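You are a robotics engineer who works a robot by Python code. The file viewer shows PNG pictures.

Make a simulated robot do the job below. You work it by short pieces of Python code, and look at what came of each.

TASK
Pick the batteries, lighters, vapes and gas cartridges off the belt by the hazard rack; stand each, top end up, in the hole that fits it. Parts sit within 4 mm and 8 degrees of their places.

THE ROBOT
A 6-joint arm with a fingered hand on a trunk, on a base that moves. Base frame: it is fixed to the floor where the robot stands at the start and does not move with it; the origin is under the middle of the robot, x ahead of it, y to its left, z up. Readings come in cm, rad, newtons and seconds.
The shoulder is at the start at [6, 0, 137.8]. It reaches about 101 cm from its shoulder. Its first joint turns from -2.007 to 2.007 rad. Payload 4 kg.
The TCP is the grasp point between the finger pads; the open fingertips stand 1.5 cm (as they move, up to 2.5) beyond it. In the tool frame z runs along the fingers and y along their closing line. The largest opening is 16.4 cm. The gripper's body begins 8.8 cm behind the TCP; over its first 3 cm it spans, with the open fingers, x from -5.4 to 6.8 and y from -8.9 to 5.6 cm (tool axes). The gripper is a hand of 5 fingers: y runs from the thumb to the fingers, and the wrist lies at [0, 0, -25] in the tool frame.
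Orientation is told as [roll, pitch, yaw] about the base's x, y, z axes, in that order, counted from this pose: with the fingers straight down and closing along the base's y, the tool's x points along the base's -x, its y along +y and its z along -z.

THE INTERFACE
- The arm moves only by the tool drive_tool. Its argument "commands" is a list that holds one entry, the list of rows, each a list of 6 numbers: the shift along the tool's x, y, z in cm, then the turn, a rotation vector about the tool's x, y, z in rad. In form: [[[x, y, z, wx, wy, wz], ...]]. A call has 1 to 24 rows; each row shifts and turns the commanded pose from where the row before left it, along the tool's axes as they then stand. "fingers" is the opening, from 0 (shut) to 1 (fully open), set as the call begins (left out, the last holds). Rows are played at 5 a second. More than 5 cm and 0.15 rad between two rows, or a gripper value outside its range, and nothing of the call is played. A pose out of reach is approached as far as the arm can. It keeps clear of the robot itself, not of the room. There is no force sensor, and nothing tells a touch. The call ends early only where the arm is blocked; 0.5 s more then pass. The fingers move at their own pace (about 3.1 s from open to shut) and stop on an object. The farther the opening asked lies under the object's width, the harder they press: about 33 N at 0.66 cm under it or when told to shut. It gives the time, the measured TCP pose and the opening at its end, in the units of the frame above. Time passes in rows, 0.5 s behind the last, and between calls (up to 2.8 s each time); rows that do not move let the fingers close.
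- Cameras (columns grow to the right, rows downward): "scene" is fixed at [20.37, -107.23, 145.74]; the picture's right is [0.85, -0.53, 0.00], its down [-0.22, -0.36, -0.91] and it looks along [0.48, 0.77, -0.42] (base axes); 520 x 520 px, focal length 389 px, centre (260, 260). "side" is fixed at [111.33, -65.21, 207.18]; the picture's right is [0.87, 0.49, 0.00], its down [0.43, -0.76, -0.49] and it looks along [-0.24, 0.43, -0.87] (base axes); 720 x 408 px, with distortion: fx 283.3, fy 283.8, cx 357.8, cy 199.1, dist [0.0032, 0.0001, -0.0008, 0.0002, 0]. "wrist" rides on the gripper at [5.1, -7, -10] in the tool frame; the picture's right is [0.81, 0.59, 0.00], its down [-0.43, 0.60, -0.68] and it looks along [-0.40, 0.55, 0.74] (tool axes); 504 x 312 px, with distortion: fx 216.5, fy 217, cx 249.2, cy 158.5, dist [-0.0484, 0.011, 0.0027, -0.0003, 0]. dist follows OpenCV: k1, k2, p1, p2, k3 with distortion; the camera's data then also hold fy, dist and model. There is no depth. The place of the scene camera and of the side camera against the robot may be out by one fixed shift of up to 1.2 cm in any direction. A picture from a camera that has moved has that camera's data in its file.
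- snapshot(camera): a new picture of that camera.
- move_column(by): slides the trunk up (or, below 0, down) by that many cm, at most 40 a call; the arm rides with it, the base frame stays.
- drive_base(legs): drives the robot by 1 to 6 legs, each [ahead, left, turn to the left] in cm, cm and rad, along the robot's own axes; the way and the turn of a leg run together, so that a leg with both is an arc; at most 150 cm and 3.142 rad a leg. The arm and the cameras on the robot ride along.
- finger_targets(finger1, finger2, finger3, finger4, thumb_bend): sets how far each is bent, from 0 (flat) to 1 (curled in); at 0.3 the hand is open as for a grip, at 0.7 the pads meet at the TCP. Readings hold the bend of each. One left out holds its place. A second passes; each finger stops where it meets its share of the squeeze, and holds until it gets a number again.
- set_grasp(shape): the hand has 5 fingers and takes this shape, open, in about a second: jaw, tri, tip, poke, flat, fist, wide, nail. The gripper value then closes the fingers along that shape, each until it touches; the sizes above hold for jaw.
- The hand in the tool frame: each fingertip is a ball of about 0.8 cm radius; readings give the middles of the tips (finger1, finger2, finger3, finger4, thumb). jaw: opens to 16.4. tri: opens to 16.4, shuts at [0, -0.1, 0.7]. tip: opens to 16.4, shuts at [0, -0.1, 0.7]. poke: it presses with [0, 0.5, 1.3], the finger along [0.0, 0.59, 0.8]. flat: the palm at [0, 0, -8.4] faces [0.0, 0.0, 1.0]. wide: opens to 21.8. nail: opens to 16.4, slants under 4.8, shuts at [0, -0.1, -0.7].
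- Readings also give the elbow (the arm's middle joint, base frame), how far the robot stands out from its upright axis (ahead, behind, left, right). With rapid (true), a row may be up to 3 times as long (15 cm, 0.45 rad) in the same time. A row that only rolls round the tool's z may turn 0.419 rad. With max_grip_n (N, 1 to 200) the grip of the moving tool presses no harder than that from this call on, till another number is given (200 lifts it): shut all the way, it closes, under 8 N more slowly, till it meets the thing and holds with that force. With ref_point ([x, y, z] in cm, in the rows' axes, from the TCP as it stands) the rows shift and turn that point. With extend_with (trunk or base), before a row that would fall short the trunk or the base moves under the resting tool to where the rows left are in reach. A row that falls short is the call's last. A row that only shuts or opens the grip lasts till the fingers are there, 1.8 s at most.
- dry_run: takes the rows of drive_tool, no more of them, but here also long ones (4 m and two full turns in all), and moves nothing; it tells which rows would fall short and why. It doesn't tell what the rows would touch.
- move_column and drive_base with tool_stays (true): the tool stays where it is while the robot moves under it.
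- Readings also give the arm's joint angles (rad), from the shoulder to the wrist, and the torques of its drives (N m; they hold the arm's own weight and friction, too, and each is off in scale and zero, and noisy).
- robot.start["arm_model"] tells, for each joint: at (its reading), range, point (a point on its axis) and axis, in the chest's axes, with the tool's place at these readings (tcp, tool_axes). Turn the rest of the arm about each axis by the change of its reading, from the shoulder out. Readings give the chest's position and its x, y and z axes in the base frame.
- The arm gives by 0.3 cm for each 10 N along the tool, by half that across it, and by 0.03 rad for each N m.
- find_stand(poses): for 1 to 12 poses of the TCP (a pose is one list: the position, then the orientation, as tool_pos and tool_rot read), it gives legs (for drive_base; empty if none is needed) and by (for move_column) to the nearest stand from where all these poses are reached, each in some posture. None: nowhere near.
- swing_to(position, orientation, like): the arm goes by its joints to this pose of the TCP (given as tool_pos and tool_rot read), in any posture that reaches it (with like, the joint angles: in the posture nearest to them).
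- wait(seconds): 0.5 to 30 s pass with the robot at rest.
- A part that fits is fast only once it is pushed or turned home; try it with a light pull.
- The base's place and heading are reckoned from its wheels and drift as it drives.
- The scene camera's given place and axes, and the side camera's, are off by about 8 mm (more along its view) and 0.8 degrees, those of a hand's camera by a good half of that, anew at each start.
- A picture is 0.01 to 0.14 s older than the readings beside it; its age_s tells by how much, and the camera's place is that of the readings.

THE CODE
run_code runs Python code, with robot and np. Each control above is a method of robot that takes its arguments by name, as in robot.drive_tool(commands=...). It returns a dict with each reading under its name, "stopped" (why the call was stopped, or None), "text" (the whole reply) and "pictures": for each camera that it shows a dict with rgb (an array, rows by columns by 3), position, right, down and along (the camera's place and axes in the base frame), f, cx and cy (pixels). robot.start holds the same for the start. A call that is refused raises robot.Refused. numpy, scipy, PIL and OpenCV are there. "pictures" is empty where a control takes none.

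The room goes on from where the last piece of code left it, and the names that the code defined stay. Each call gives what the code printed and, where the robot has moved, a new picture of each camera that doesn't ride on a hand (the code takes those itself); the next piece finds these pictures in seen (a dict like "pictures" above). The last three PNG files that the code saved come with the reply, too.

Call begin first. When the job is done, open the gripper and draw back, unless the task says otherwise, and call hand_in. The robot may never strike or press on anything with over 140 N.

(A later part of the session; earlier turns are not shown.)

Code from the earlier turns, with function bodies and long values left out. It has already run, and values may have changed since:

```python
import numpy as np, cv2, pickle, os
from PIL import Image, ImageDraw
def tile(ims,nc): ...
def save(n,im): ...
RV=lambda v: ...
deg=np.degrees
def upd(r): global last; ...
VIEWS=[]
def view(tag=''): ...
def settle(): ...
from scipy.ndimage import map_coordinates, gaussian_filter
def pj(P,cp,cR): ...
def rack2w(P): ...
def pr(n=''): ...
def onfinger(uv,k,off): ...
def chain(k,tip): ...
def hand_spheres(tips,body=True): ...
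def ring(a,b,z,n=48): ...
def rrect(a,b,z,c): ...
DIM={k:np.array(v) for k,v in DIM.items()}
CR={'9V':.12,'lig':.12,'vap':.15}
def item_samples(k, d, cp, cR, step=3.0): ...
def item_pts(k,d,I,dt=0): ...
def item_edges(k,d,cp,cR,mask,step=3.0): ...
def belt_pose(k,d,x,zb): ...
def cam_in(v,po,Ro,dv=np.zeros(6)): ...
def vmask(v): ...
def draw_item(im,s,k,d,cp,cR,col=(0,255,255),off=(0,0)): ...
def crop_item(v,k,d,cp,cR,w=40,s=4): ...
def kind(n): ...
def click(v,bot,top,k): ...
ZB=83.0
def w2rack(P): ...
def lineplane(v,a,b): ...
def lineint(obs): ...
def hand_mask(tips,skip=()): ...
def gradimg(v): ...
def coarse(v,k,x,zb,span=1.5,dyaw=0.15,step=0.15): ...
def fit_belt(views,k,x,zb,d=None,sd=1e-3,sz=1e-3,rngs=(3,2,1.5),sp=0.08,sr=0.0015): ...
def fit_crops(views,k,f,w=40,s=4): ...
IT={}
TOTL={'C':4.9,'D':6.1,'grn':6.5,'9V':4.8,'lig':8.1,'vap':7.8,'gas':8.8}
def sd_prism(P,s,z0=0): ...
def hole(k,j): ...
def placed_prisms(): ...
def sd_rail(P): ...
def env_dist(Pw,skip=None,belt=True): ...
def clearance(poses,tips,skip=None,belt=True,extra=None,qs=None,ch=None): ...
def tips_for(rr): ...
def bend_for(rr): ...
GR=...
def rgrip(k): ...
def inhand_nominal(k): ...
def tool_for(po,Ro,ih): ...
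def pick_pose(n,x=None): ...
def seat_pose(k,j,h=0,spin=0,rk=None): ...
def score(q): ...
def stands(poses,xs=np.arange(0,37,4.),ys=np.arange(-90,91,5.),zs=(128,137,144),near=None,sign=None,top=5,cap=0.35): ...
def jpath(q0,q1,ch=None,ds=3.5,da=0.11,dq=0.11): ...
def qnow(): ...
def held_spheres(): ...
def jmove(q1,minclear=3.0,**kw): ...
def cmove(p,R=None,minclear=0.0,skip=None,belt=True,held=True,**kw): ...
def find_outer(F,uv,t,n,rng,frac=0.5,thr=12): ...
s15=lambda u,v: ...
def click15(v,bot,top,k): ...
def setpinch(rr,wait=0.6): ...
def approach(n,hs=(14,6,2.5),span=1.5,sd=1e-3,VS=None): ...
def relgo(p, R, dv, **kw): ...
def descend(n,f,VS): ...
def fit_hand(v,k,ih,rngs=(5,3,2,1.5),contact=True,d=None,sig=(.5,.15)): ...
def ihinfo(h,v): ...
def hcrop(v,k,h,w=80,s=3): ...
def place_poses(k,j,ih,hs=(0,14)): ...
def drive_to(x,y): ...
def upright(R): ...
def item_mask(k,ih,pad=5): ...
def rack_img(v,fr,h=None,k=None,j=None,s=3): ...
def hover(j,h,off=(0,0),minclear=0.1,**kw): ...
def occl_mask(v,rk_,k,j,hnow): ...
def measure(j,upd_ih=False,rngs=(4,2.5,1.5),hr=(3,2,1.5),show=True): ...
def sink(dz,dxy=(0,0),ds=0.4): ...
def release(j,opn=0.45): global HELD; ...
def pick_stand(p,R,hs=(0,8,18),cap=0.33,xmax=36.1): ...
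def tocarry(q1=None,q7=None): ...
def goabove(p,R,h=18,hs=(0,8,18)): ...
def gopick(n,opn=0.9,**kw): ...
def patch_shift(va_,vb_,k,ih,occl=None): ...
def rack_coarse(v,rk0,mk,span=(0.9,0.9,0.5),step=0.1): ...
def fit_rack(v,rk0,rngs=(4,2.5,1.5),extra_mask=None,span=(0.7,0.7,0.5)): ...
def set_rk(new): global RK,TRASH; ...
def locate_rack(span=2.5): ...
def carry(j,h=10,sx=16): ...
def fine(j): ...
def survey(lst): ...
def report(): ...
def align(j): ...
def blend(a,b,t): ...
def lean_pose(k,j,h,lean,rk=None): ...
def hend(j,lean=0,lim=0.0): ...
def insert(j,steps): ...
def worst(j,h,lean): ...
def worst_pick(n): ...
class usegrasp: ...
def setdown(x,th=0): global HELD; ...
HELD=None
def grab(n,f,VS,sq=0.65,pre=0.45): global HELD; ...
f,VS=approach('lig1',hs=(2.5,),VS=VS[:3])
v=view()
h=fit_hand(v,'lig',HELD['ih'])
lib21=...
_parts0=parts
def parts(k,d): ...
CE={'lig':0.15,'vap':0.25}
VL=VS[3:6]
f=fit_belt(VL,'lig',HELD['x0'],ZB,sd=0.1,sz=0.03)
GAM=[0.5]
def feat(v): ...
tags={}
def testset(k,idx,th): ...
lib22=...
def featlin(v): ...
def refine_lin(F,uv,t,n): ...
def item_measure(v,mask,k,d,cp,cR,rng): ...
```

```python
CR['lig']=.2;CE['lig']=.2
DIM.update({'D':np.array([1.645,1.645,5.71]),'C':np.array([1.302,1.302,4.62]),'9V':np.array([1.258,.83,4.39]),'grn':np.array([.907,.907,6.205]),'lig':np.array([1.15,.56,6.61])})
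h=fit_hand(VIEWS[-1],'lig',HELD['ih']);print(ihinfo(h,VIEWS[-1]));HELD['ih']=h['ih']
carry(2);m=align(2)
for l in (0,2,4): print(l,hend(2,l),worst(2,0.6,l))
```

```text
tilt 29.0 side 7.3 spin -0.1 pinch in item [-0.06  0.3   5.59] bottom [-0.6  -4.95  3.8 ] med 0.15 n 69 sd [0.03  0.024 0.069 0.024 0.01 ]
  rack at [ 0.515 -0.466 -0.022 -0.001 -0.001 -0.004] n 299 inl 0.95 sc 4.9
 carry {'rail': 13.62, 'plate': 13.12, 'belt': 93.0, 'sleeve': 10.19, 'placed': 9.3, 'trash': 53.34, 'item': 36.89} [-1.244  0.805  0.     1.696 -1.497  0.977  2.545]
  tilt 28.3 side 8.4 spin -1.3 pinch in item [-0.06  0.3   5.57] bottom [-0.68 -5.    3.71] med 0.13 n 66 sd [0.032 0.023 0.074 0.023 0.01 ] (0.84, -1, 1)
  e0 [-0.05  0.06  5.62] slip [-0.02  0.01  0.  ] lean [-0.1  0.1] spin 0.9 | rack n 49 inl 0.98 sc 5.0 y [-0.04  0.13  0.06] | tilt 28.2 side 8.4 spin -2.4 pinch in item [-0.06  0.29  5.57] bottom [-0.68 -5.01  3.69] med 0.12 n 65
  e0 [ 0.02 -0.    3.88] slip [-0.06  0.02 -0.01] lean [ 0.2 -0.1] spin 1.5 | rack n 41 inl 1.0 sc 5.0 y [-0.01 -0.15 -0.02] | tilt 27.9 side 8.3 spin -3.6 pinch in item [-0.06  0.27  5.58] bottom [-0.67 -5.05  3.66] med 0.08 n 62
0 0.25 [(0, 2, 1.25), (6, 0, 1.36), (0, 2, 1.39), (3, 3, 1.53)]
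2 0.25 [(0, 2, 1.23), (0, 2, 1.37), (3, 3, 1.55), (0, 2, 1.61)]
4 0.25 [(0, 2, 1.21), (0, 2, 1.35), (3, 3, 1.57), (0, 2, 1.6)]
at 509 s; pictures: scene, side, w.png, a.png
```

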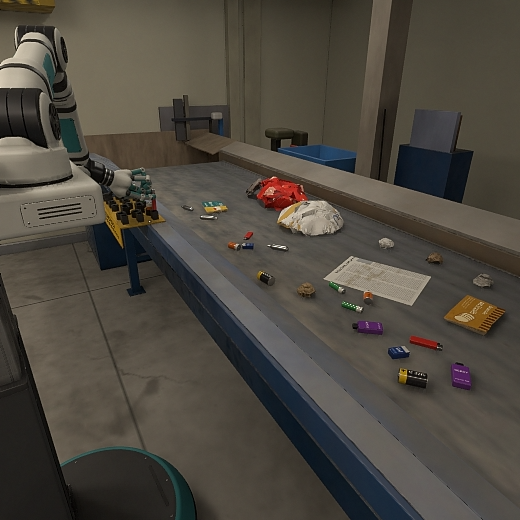

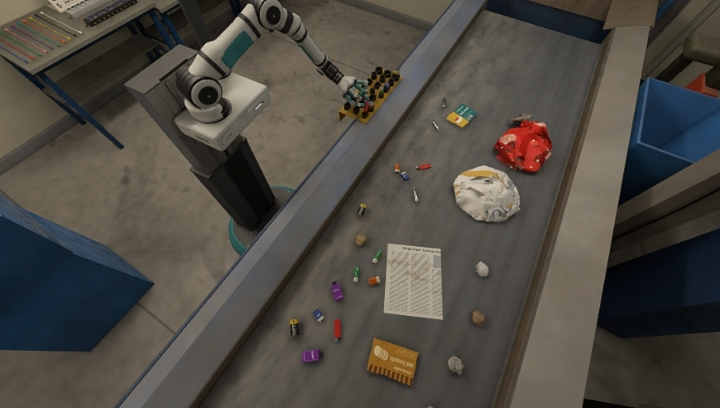

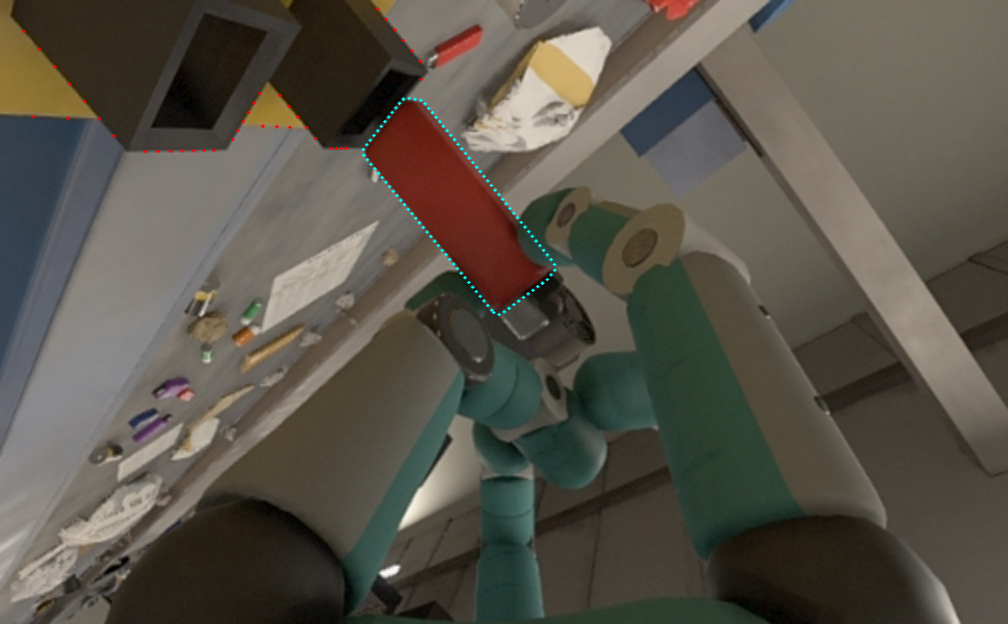

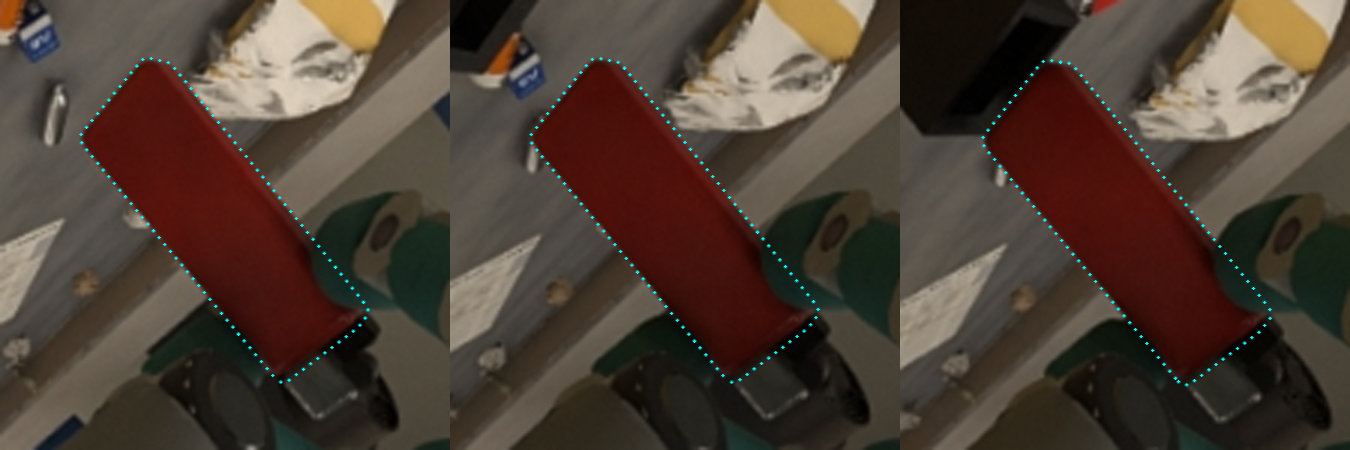

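```python
ok=insert(2,[(2.45,0),(0.35,0)]);pr()
```

```text
e0 [-0.02  0.06  2.46] slip [-0.13 -0.   -0.01] lean [1.2 0.2] spin 0.2 | rack n 59 inl 0.88 sc 5.0 y [ 0.04 -0.01 -0.02] | tilt 27.0 side 8.5 spin -1.8 pinch in item [-0.06  0.28  5.58] bottom [-0.69 -5.08  3.6 ] med 0.11 n 37
  h 2.45 0 patch (0.97, 0, 0) tq -23.74 1.29
  e0 [-0.04  0.02  0.25] slip [-0.01  0.05 -0.02] lean [-0.1 -1. ] spin 0.5 | rack n 79 inl 0.84 sc 4.3 y [-0.02  0.04 -0.02] | tilt 28.6 side 7.5 spin -1.8 pinch in item [-0.03  0.25  5.6 ] bottom [-0.64 -5.04  3.71] med 0.13 n 16
  h 0.35 0 patch (0.93, 0, 0) tq -24.23 1.49
 512.5 fingers [0.64, 0.75, 0.76, 0.65, 1.0] [[1.81, -0.49, 0.9], [1.58, 2.19, -3.14], [-1.54, 2.08, -3.24], [-1.68, -0.07, 0.77], [0.02, 2.78, -3.98]]
at 512 s; pictures: scene, side, i.png
```

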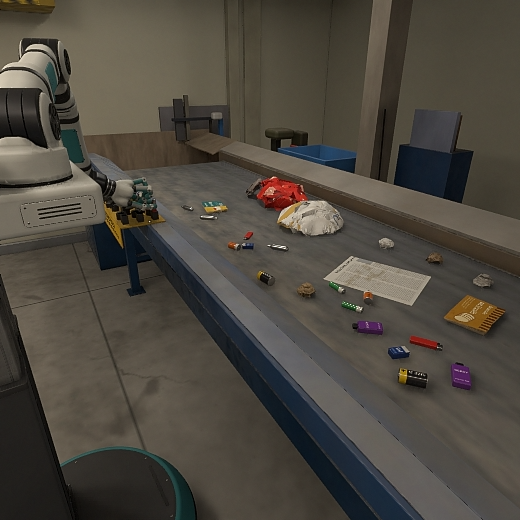

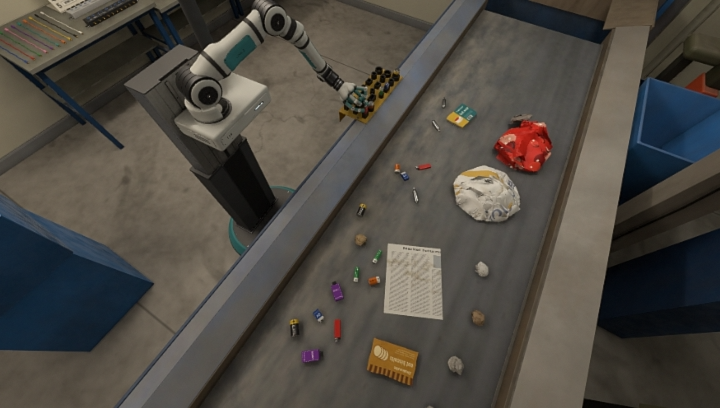

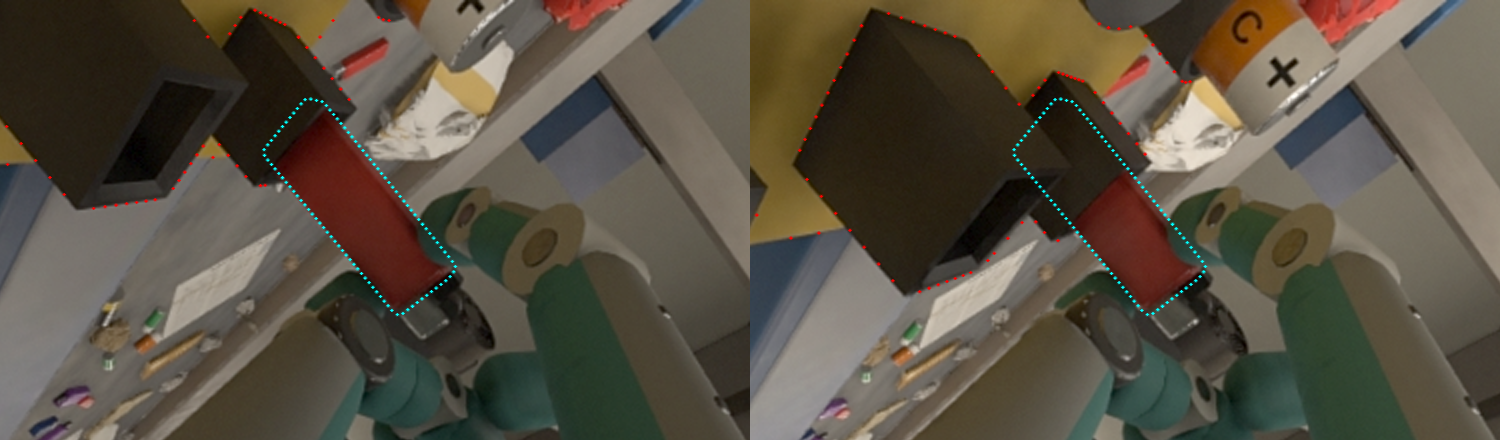

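```python
release(2)
n='gas2';p,R=pick_pose(n);print(worst_pick(n));goabove(p,R);setpinch(rgrip('gas')+0.9,wait=0)
VS=[];ims=[]
for hh in (14,7,3.5):
    cmove(p+[0,0,hh]+(hh-2.5)*(0.22*R[:,0]+0.14*np.array([np.cos(IT[n][2]),np.sin(IT[n][2]),0])),R,minclear=0.5,skip=n);settle();v=view(n);VS.append(v)
    cp,cR=cam_in(v,*belt_pose('gas',DIM['gas'],IT[n],ZB));vv=dict(v);vv['rgb']=(255*(v['rgb']/255.)**0.7).astype(np.uint8);ims.append(crop_item(vv,'gas',DIM['gas'],cp,cR,[50,65,85][len(ims)],[6,5,4][len(ims)]))
save('c.png',tile(ims,3)[:,:1960]);save('c0.png',ims[0]);save('c.png',tile(ims[1:],2));Image.open('r.png').save('r.png')
```

```text
open 513.9 fingers [0.61, 0.75, 0.76, 0.61, 1.0] [[2.57, -0.75, 0.75], [1.58, 2.19, -3.14], [-1.54, 2.08, -3.24], [-2.52, -0.77, 0.72], [0.02, 2.78, -3.98]]
{'belt': [(0, 3, 0.44), (3, 3, 0.44)]}
 stand [ 36.    44.   137.92   0.  ] 0.34 [-0.074  1.525  0.     0.944  0.414  1.053  0.563]
at 536 s; pictures: scene, side, c0.png, c.png, r.png
```

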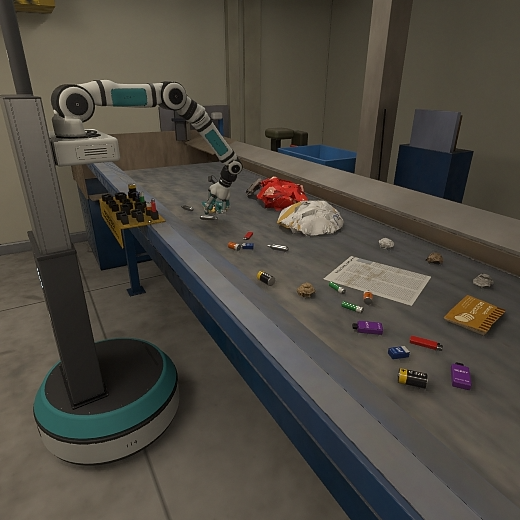

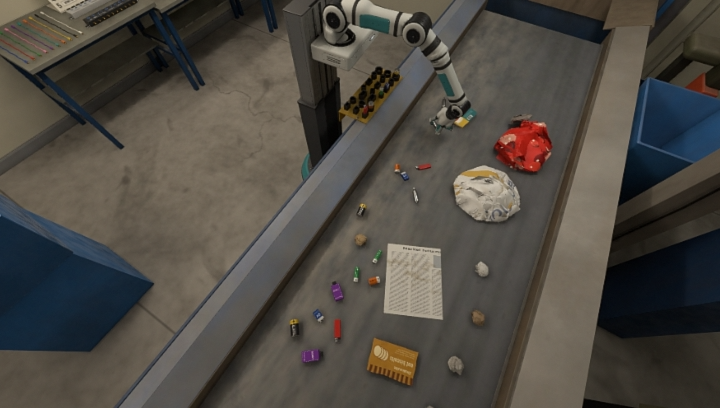

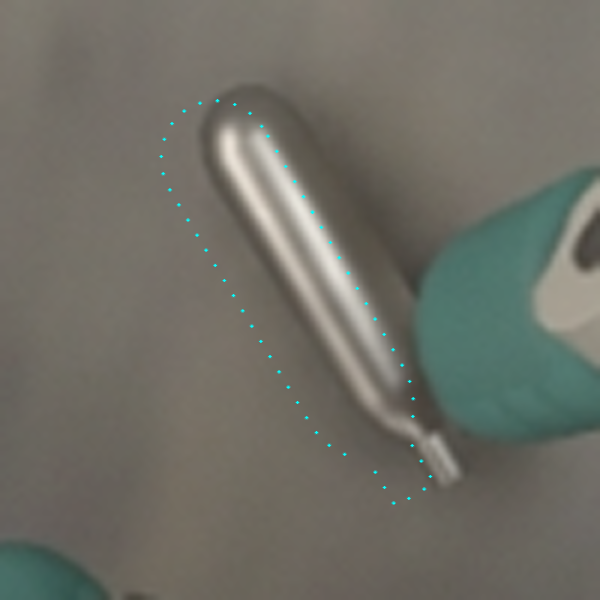

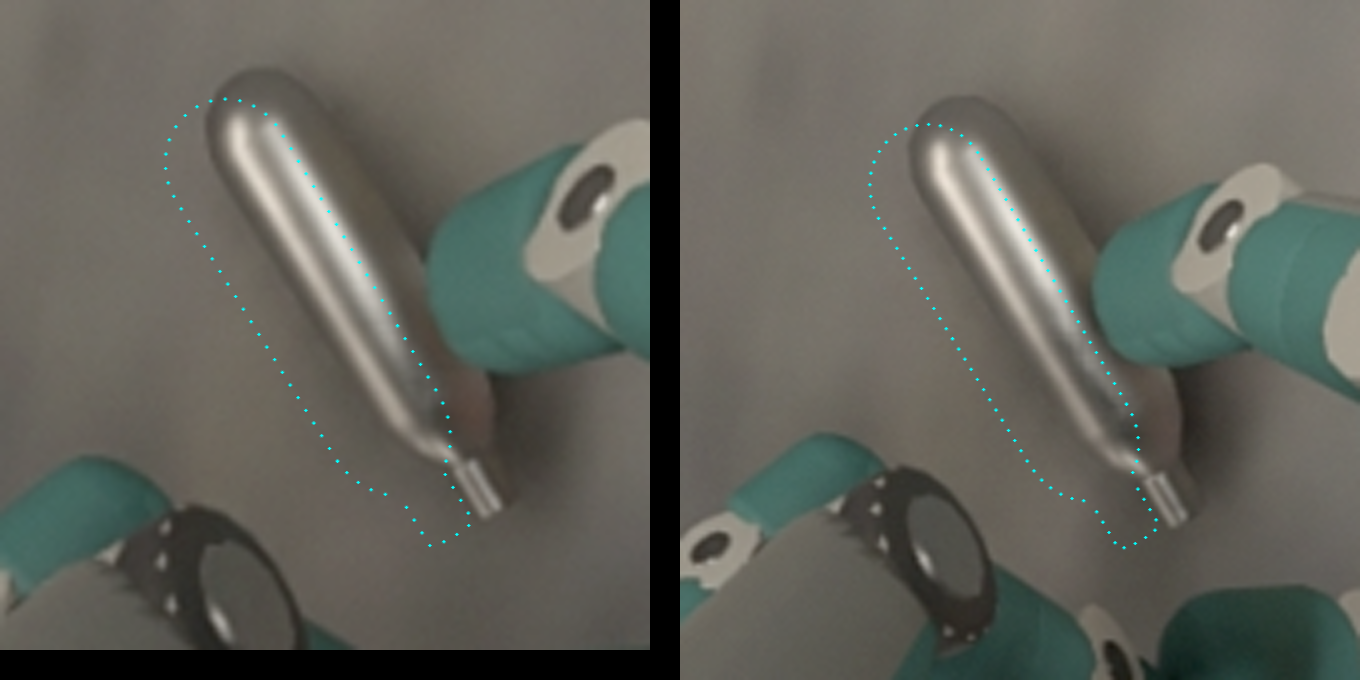

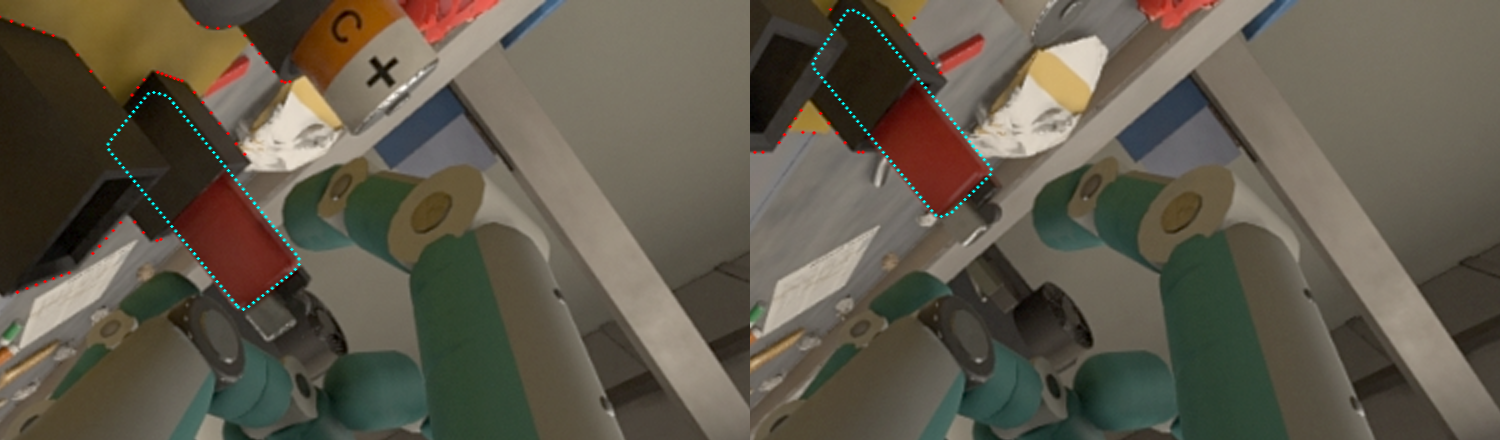

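```python
lib23 = r'''
GS=np.array([2.45,1.25,0.46])  # shoulder start and neck start from the top, neck radius
_parts1=parts
def parts(k,d):
    if k!='gas': return _parts1(k,d)
    a,b,L=d;t=np.linspace(0,np.pi/2,9);s0,s1,rn=GS
    body=[ring(max(a*np.sin(x),1e-3),max(a*np.sin(x),1e-3),a-a*np.cos(x),32) for x in t]
    for u in np.linspace(0,1,6): r_=a-(a-rn-.08)*u**1.8;body.append(ring(r_,r_,L-s0+(s0-s1)*u,32))
    return [np.vstack(body),np.vstack([ring(rn,rn,L-s1-.1,24),ring(rn,rn,L,24)])]
def logimg(v):
    if 'log' not in v: v['log']=np.log(v['rgb'].astype(np.float32)@np.array([.33,.45,.22],np.float32)+12)*100
    return v['log']
def step_resp(v,uv,t,n,s):
    Lg=logimg(v);ss=np.arange(s[0]-2.5,s[-1]+2.51,0.25);pr=0
    for o in(-2,-1,0,1,2):
        X=uv[:,None,:]+ss[None,:,None]*n[:,None,:]+o*t[:,None,:];pr=pr+map_coordinates(Lg,[X[...,1],X[...,0]],order=1,mode='nearest')/5
    i=np.arange(10,len(ss)-10)
    inner=(pr[:,i-4]-pr[:,i-10])/1.5;outer=(pr[:,i+10]-pr[:,i+4])/1.5;mid=pr[:,i+4]-pr[:,i-4]
    return mid-(inner+outer),outer,ss[i]
def gas_measure(v,mask,d,cp,cR,rng):
    I,uv,t,n=item_edges('gas',d,cp,cR,mask,2.5)
    if len(I)==0: return I,uv,n
    r_,outer,s=step_resp(v,uv,t,n,np.array([-rng-.25,rng+.25]));a=np.abs(r_)
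    pk=(a[:,1:-1]>=a[:,2:])&(a[:,1:-1]>a[:,:-2])&(a[:,1:-1]>3.5)
    w=np.where(pk,np.minimum(a[:,1:-1],14)*np.exp(-.5*(s[1:-1]/(rng*0.9))**2)/(1+np.abs(outer[:,1:-1])/5),0)
    k=np.argmax(w,1)+1;J=np.arange(len(k));ok=w.max(1)>0
    e=s[k]+np.clip(.5*(a[J,k-1]-a[J,k+1])/np.minimum(a[J,k-1]-2*a[J,k]+a[J,k+1],-1e-6),-1,1)*.25
    return I[ok],(uv+e[:,None]*n)[ok],n[ok]
_im0=item_measure
def item_measure(v,mask,k,d,cp,cR,rng):
    return gas_measure(v,mask,d,cp,cR,rng) if k=='gas' else _im0(v,mask,k,d,cp,cR,rng)
def gas_score(v,cp,cR,O):
    # O: offsets in the item frame
    d=DIM['gas'];I,uv,t,n=item_edges('gas',d,cp,cR,None,3.0);P=item_pts('gas',d,I);mk=vmask(v)
    r_,outer,s=step_resp(v,uv,t,n,np.array([-32,32.]));q=np.minimum(np.abs(r_),12)/(1+np.abs(outer)/4)
    U=pj(P[None]+O[:,None],cp,cR);e=((U-uv)*n).sum(2);j=np.clip(np.round((e-s[0])/.25).astype(int),0,len(s)-1)
    ij=np.clip(np.round(U).astype(int),0,[503,311])
    return np.where(mk[ij[...,1],ij[...,0]],2.0,q[np.arange(len(P))[None],j]).mean(1)
def gas_coarse(v,x,zb,span=1.5,dyaw=0.12,step=0.06):
    for it in range(2):
        best=(-1,None);g1=np.arange(-span,span+1e-6,step);O=np.stack(np.meshgrid(g1,g1),-1).reshape(-1,2)
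        for a in np.arange(-dyaw,dyaw+1e-6,0.02):
            x1=x+[0,0,a];po,Ro=belt_pose('gas',DIM['gas'],x1,zb);sc=gas_score(v,*cam_in(v,po,Ro),np.c_[O,np.zeros(len(O))]@Ro);j=np.argmax(sc)
            if sc[j]>best[0]: best=(sc[j],x1+np.r_[O[j],0])
        x=best[1];span,dyaw,step=0.3,0.04,0.03
    return best
def bright(v): vv=dict(v);vv['rgb']=(255*(v['rgb']/255.)**0.65).astype(np.uint8);return vv
'''
exec(lib23)
for v in VS: print(gas_coarse(v,IT['gas2'],ZB))
sc,x=gas_coarse(VS[1],IT['gas2'],ZB)
f=fit_belt(VS,'gas',x,ZB,sd=0.08,sz=0.04,rngs=(2.5,2,1.5));print(f)
save('c.png',tile([crop_item(bright(v),'gas',f['d'],*cam_in(v,*belt_pose('gas',f['d'],f['x'],f['zb']),dv),w,s) for v,dv,w,s in zip(VS[1:],f['dv'][1:],(60,72),(6,5))],2))
```

```text
(np.float32(6.794537), array([96.303, 58.542, -0.765]))
(np.float32(7.0124116), array([96.273, 58.782, -0.745]))
(np.float32(6.624172), array([96.303, 58.752, -0.745]))
{'x': array([96.314, 58.69 , -0.75 ]), 'zb': np.float64(83.0038167060844), 'd': array([1.082, 1.1  , 8.908]), 'dv': array([[ 0.057,  0.014, -0.023,  0.   , -0.   , -0.   ],
       [-0.021, -0.012,  0.015, -0.   ,  0.   ,  0.   ],
       [-0.036, -0.003, -0.007, -0.   ,  0.   , -0.   ]]), 'med': np.float64(0.21098239932799778), 'n': [55, 78, 94], 'sd': array([0.051, 0.05 , 0.003, 0.04 , 0.009, 0.08 , 0.043])}
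at 536 s; pictures: c.png
```

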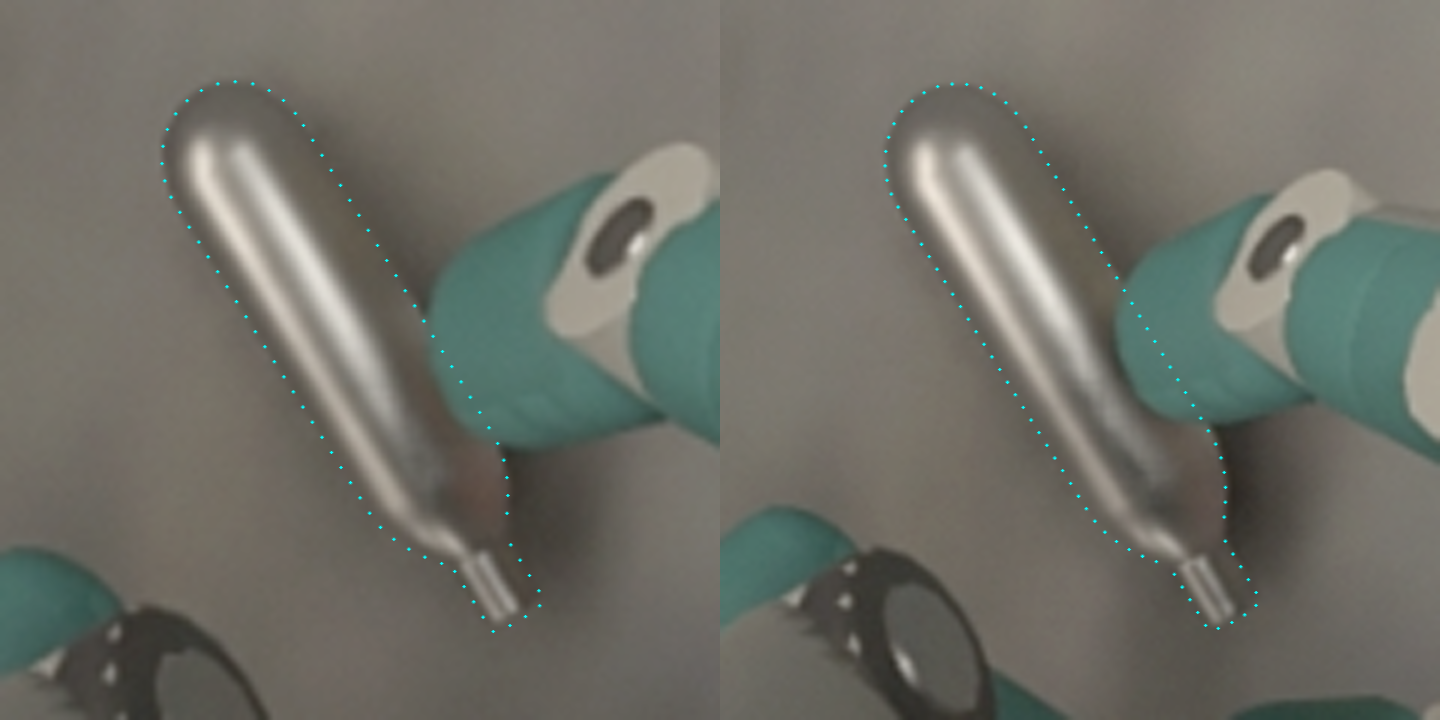

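```python
DIM['gas']=np.array([1.09,1.09,8.9]);TOTL['gas']=8.9;GR['gas']=(29,5.6,0.18);IT['gas2']=f['x']
_coarse0=coarse
def coarse(v,k,x,zb,span=1.5,dyaw=0.15,step=0.15):
    if k!='gas': return _coarse0(v,k,x,zb,span,dyaw,step)
    sc,x1=gas_coarse(v,x,zb,span,dyaw);return sc*1.8,x1
f,VS=approach('gas2',hs=(2.5,),VS=VS)
h=grab('gas2',f,VS)
```

```text
h 2.5 x [96.322 58.702] -43.0 zb 82.99 d [1.09 1.09 8.9 ] med 0.21 [55, 79, 94, 104] dv [-0.021 -0.03   0.023]
  err [-0.04  0.14 -0.83] x 0.07 zb 82.97
  err [0.03 0.   0.13] x 0.03 zb 82.96
  err [-0.01 -0.12  0.02] x -0.1 zb 82.95
  shut 0.49 [0.64, 0.75, 0.76, 0.65, 1.0] [ 1.64 -0.48  0.92] [-1.53 -0.45  0.79]
  tilt 29.9 side 1.9 spin 0.4 pinch in item [ 0.05 -0.01  5.55] bottom [-0.18 -5.28  3.61] med 0.18 n 98
  tilt 32.6 side 10.8 spin 0.1 pinch in item [ 0.05 -0.01  5.54] bottom [-0.94 -4.97  3.84] med 0.21 n 105 [ 1.71 -0.58  1.05] [-1.44 -0.2   0.8 ]
at 546 s; pictures: scene, side, c.png, w.png, g.png
```

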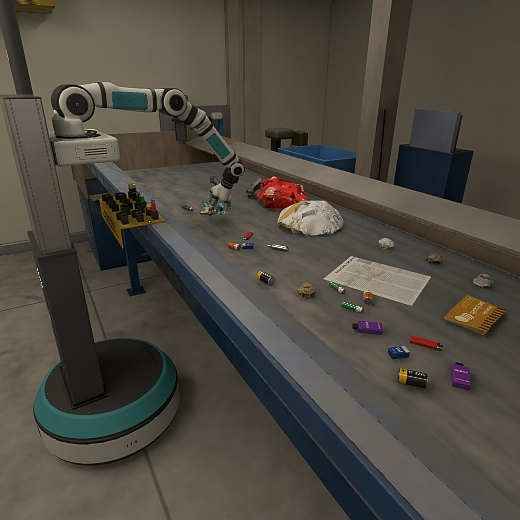

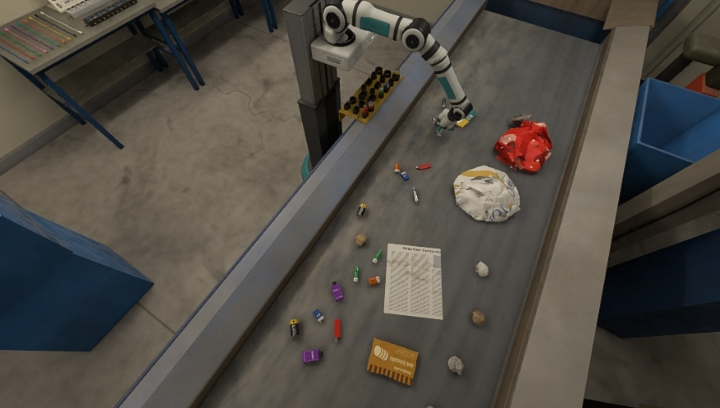

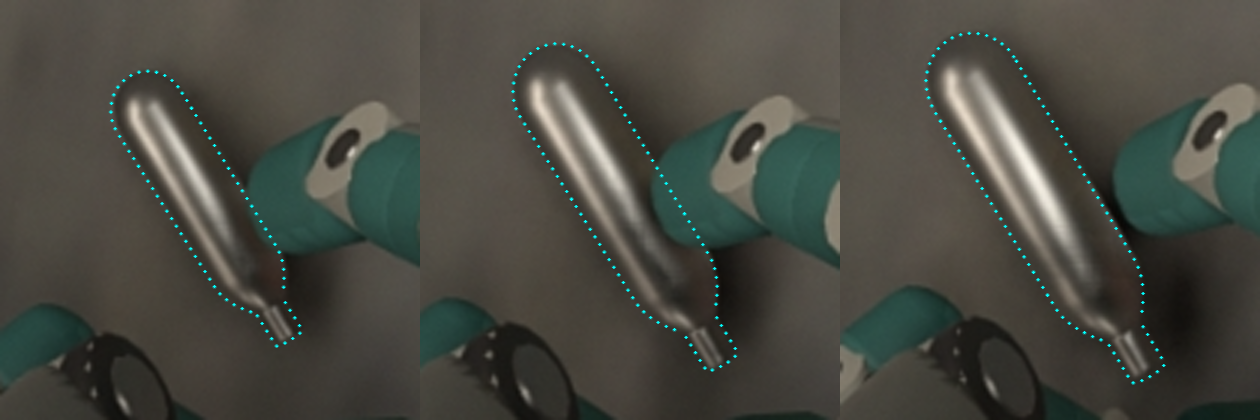

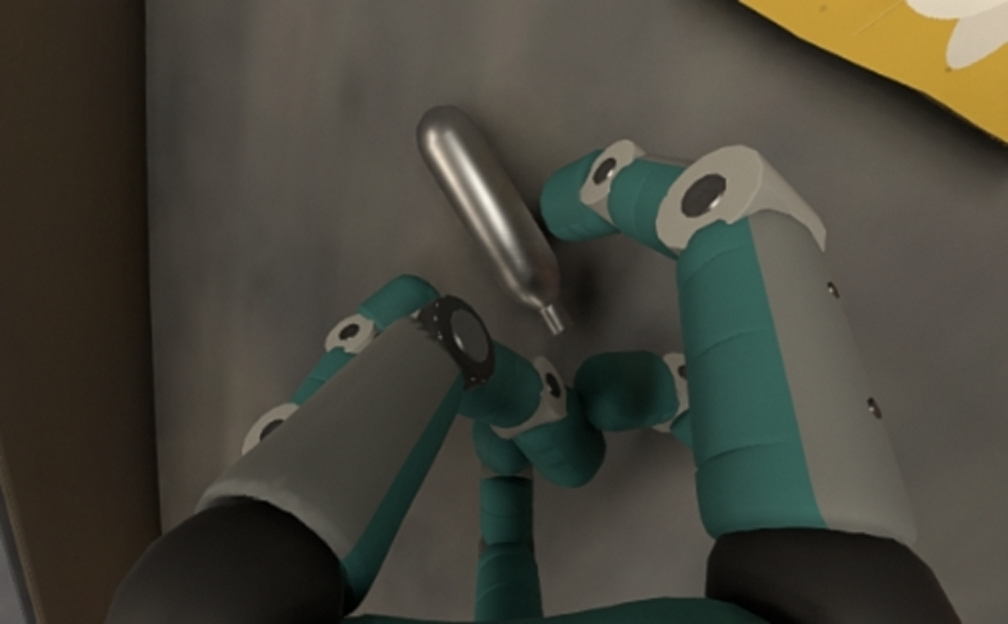

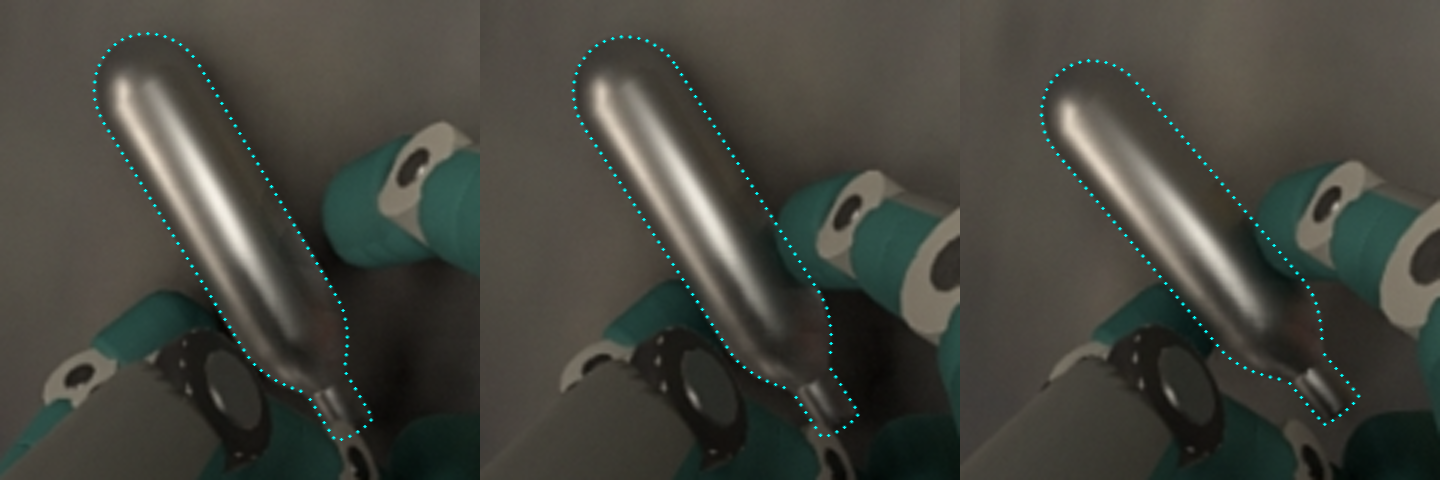

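```python
for i in range(2):
    upd(robot.wait(seconds=4));v=view();h=fit_hand(v,'gas',HELD['ih']);print(ihinfo(h,v),patch_shift(HELD['v'],v,'gas',HELD['ih']));pr()
print([ (l,hend(2,l),worst(2,0.6,l)) for l in (0,3)])
```

```text
tilt 32.6 side 10.7 spin 0.1 pinch in item [ 0.04 -0.01  5.53] bottom [-0.94 -4.97  3.84] med 0.17 n 104 sd [0.025 0.023 0.056 0.015 0.006] (1.0, 0, 0)
 549.6 fingers [0.64, 0.75, 0.76, 0.66, 1.0] [[1.71, -0.58, 1.05], [1.58, 2.19, -3.14], [-1.54, 2.08, -3.24], [-1.44, -0.2, 0.8], [0.02, 2.78, -3.98]]
tilt 32.7 side 10.8 spin 0.1 pinch in item [ 0.04 -0.01  5.53] bottom [-0.94 -4.96  3.85] med 0.13 n 104 sd [0.025 0.023 0.055 0.015 0.006] (1.0, 0, 0)
 553.6 fingers [0.64, 0.75, 0.76, 0.66, 1.0] [[1.71, -0.58, 1.05], [1.58, 2.19, -3.14], [-1.54, 2.08, -3.24], [-1.44, -0.2, 0.8], [0.02, 2.78, -3.98]]
[(0, np.float64(0.25), [(3, 2, 0.41), (0, 2, 0.47), (0, 2, 0.65), (3, 2, 0.72)]), (3, np.float64(0.25), [(3, 2, 0.36), (0, 2, 0.4), (0, 2, 0.59), (3, 2, 0.72)])]
at 554 s; pictures: scene, side
```

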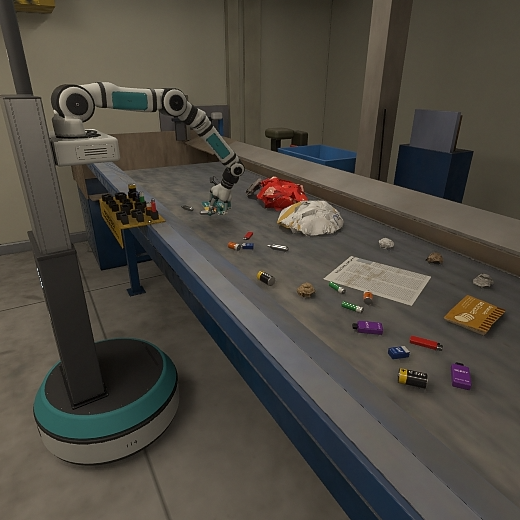

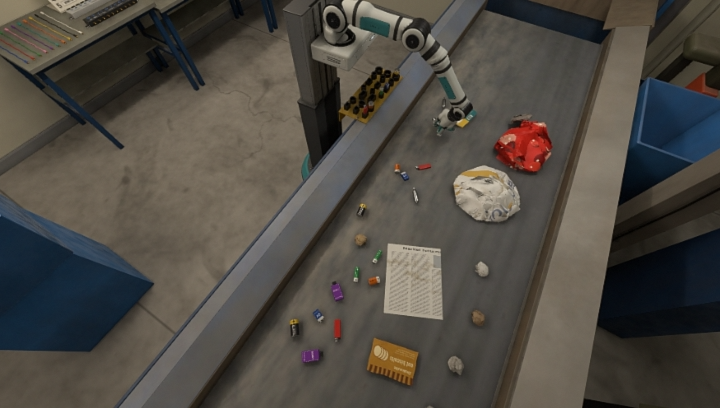

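```python
carry(2);m=align(2)
print([ (l,hend(2,l),worst(2,0.6,l)) for l in (0,)])
```

```text
rack at [-0.055 -0.151 -0.057  0.001 -0.002 -0.007] n 620 inl 0.97 sc 4.9
 carry {'rail': 13.65, 'plate': 13.15, 'belt': 93.0, 'sleeve': 10.28, 'placed': 8.32, 'trash': 41.2, 'item': 39.97} [-1.187  0.792  0.     1.679 -1.494  0.89   2.546]
  tilt 28.8 side 12.1 spin 0.8 pinch in item [0.07 0.   5.46] bottom [-1.05 -5.13  3.44] med 0.40 n 105 sd [0.035 0.025 0.078 0.019 0.007] (0.11, -8, 8)
  e0 [-0.14  0.11  5.72] slip [-0.18  0.08  0.06] lean [ 1.6 -0.6] spin -0.1 | rack n 183 inl 0.97 sc 5.0 y [-0.06 -0.12  0.05] | tilt 27.1 side 11.4 spin 1.2 pinch in item [ 0.06 -0.01  5.4 ] bottom [-0.96 -5.17  3.26] med 0.44 n 107
  e0 [-0.   -0.04  3.73] slip [-0.    0.01  0.01] lean [-0.1  0.1] spin -0.1 | rack n 174 inl 0.97 sc 4.9 y [ 0.16 -0.03 -0.09] | tilt 28.8 side 12.1 spin 0.8 pinch in item [ 0.06 -0.    5.45] bottom [-1.04 -5.12  3.43] med 0.45 n 106
[(0, np.float64(0.25), [(3, 2, 0.24), (0, 2, 0.44), (3, 2, 0.62), (0, 2, 0.64)])]
at 573 s; pictures: scene, side, w.png, a.png
```

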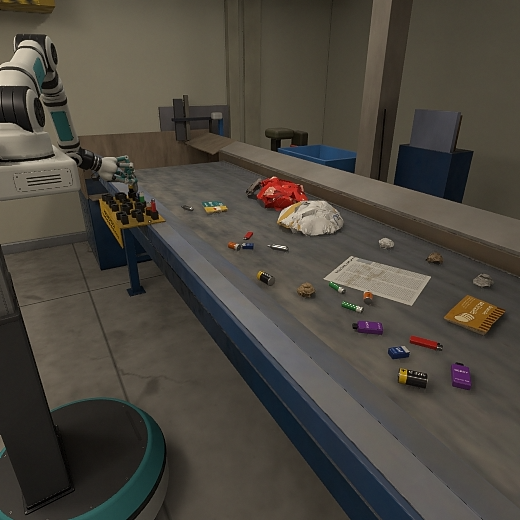

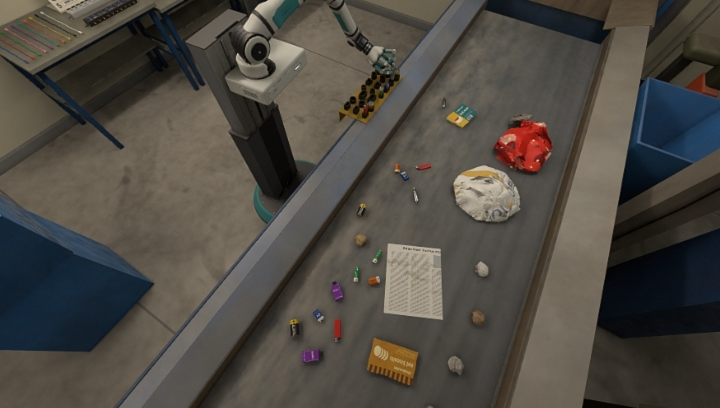

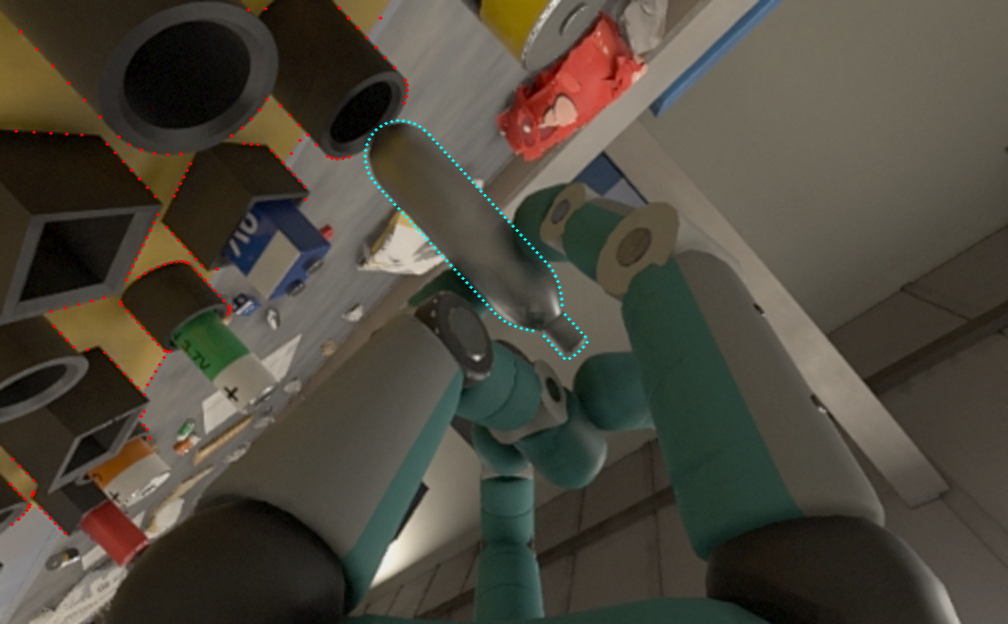

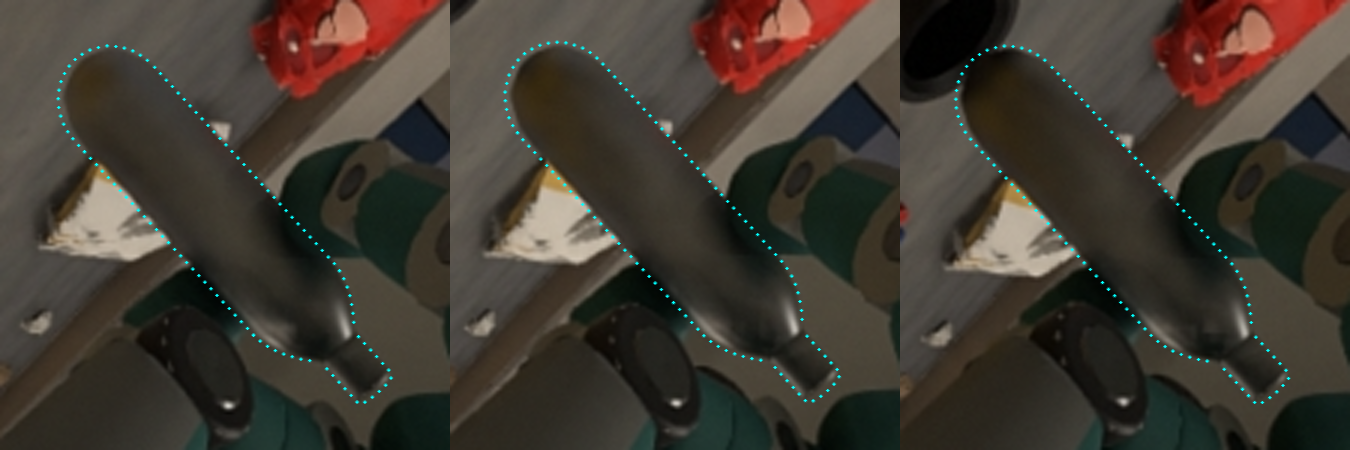

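```python
GASMODE=['step']
def item_measure(v,mask,k,d,cp,cR,rng):
    return gas_measure(v,mask,d,cp,cR,rng) if (k=='gas' and GASMODE[0]=='step') else _im0(v,mask,k,d,cp,cR,rng)
ims=[]
for mode in ('step','edge'):
    GASMODE[0]=mode
    for vv in VIEWS[-3:]:
        h=fit_hand(vv,'gas',HELD['ih0'],rngs=(2.5,2,1.5));print(mode,ihinfo(h,vv))
    ims.append(hcrop(bright(VIEWS[-2]),'gas',fit_hand(VIEWS[-2],'gas',HELD['ih0'],rngs=(2.5,2,1.5)),70,5))
save('c.png',tile(ims,2))
```

```text
step tilt 30.6 side 11.9 spin 0.5 pinch in item [ 0.04 -0.    5.49] bottom [-1.01 -5.08  3.6 ] med 0.37 n 108 sd [0.032 0.028 0.07  0.018 0.007]
step tilt 30.2 side 11.0 spin 0.5 pinch in item [ 0.07 -0.    5.43] bottom [-0.95 -5.06  3.54] med 0.45 n 108 sd [0.036 0.03  0.079 0.019 0.007]
step tilt 30.2 side 11.0 spin 0.5 pinch in item [0.07 0.   5.4 ] bottom [-0.94 -5.04  3.54] med 0.37 n 106 sd [0.035 0.029 0.077 0.019 0.007]
edge tilt 34.6 side 13.7 spin -0.3 pinch in item [ 0.04 -0.    5.57] bottom [-1.2  -4.91  3.93] med 0.20 n 76 sd [0.028 0.024 0.06  0.015 0.006]
edge tilt 34.8 side 13.9 spin -0.4 pinch in item [ 0.04 -0.    5.59] bottom [-1.23 -4.92  3.96] med 0.20 n 80 sd [0.025 0.024 0.054 0.014 0.005]
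edge tilt 34.4 side 13.8 spin -0.3 pinch in item [ 0.04 -0.    5.57] bottom [-1.21 -4.92  3.92] med 0.18 n 78 sd [0.027 0.026 0.058 0.015 0.006]
at 573 s; pictures: c.png
```

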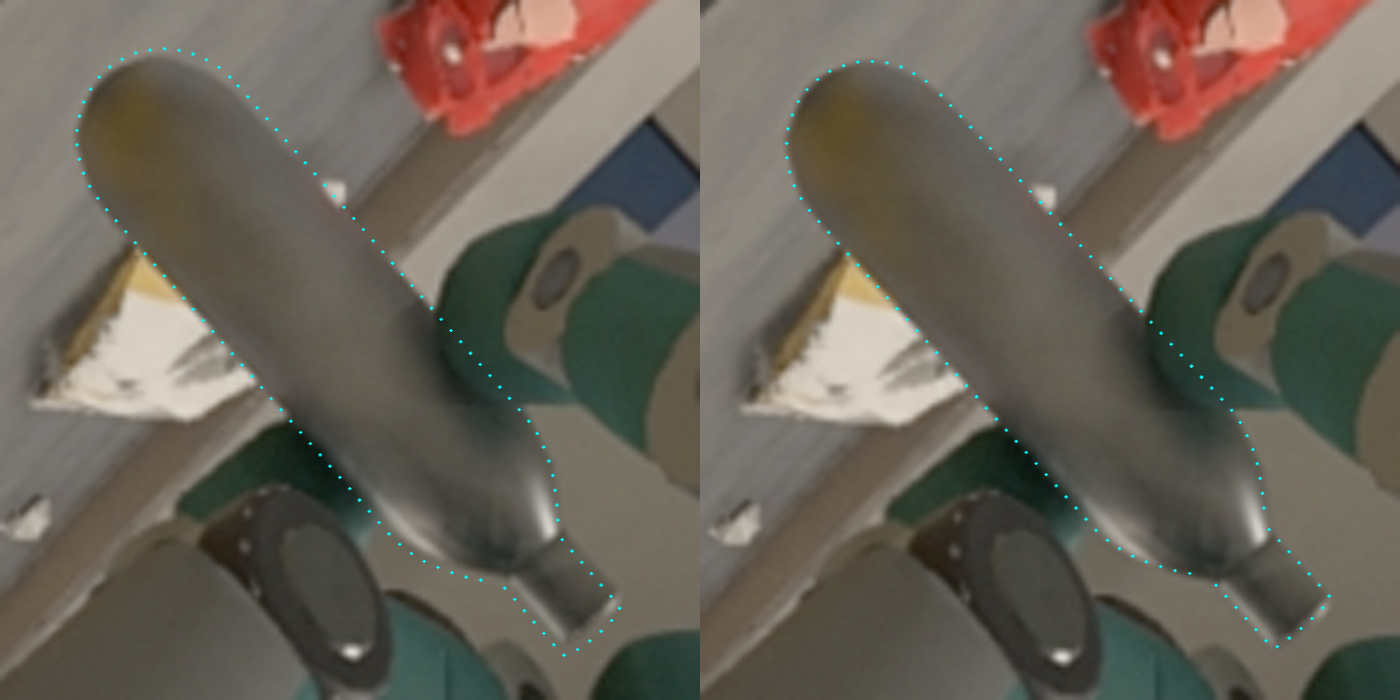

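```python
lib23b=lib23[lib23.index('def step_resp'):lib23.index('def gas_measure')].replace("    return mid-(inner+outer),outer,ss[i]","    r_=mid-(inner+outer);r_=np.where(r_*mid>0,np.sign(r_)*np.minimum(np.abs(r_),2*np.abs(mid)),0)\n    return r_,outer,ss[i]");exec(lib23b)
GASMODE[0]='step';print(ihinfo(fit_hand(VIEWS[-1],'gas',HELD['ih0'],rngs=(2.5,2,1.5)),VIEWS[-1]))
GASMODE[0]='edge';HELD['ih']=fit_hand(VIEWS[-1],'gas',HELD['ih0'],rngs=(2.5,2,1.5))['ih']
m=fine(2);print(hend(2,0),worst(2,0.6,0))
ok=insert(2,[(1.8,0),(max(0.4,hend(2,0)),0)]);pr()
```

```text
tilt 35.6 side 14.1 spin -0.5 pinch in item [0.05 0.   5.6 ] bottom [-1.25 -4.87  4.03] med 0.16 n 103 sd [0.022 0.023 0.047 0.013 0.005]
  e0 [-0.03  0.07  3.96] slip [-0.1   0.03  0.06] lean [ 1.7 -0.4] spin 0.3 | rack n 233 inl 0.97 sc 5.0 y [0.09 0.12 0.03] | tilt 33.0 side 13.4 spin 0.0 pinch in item [ 0.   -0.01  5.54] bottom [-1.16 -4.94  3.82] med 0.15 n 80
0.25 [(3, 2, 0.34), (0, 2, 0.64), (3, 2, 0.67), (3, 1, 0.77)]
  e0 [ 0.05 -0.03  1.71] slip [-0.21  0.08  0.02] lean [ 2.6 -1.3] spin -0.3 | rack n 206 inl 0.97 sc 4.9 y [-0.21  0.05  0.05] | tilt 31.7 side 12.9 spin 0.3 pinch in item [ 0.01 -0.01  5.58] bottom [-1.13 -5.04  3.74] med 0.13 n 55
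  h 1.8 0 patch (0.95, 0, 0) tq -23.52 1.26
  e0 [-0.01  0.01  0.34] slip [-0.07  0.01 -0.03] lean [0.9 0.2] spin 0.0 | rack n 192 inl 0.98 sc 4.9 y [ 0.09 -0.06  0.07] | tilt 33.2 side 13.6 spin -0.0 pinch in item [ 0.01 -0.    5.62] bottom [-1.21 -4.99  3.88] med 0.14 n 39
  h 0.4 0 patch (0.95, 0, 0) tq -23.63 1.23
 577.9 fingers [0.63, 0.75, 0.76, 0.66, 1.0] [[1.76, -0.73, 0.94], [1.58, 2.19, -3.14], [-1.54, 2.08, -3.24], [-1.52, -0.1, 0.84], [0.02, 2.78, -3.98]]
at 578 s; pictures: scene, side, w.png, i.png
```

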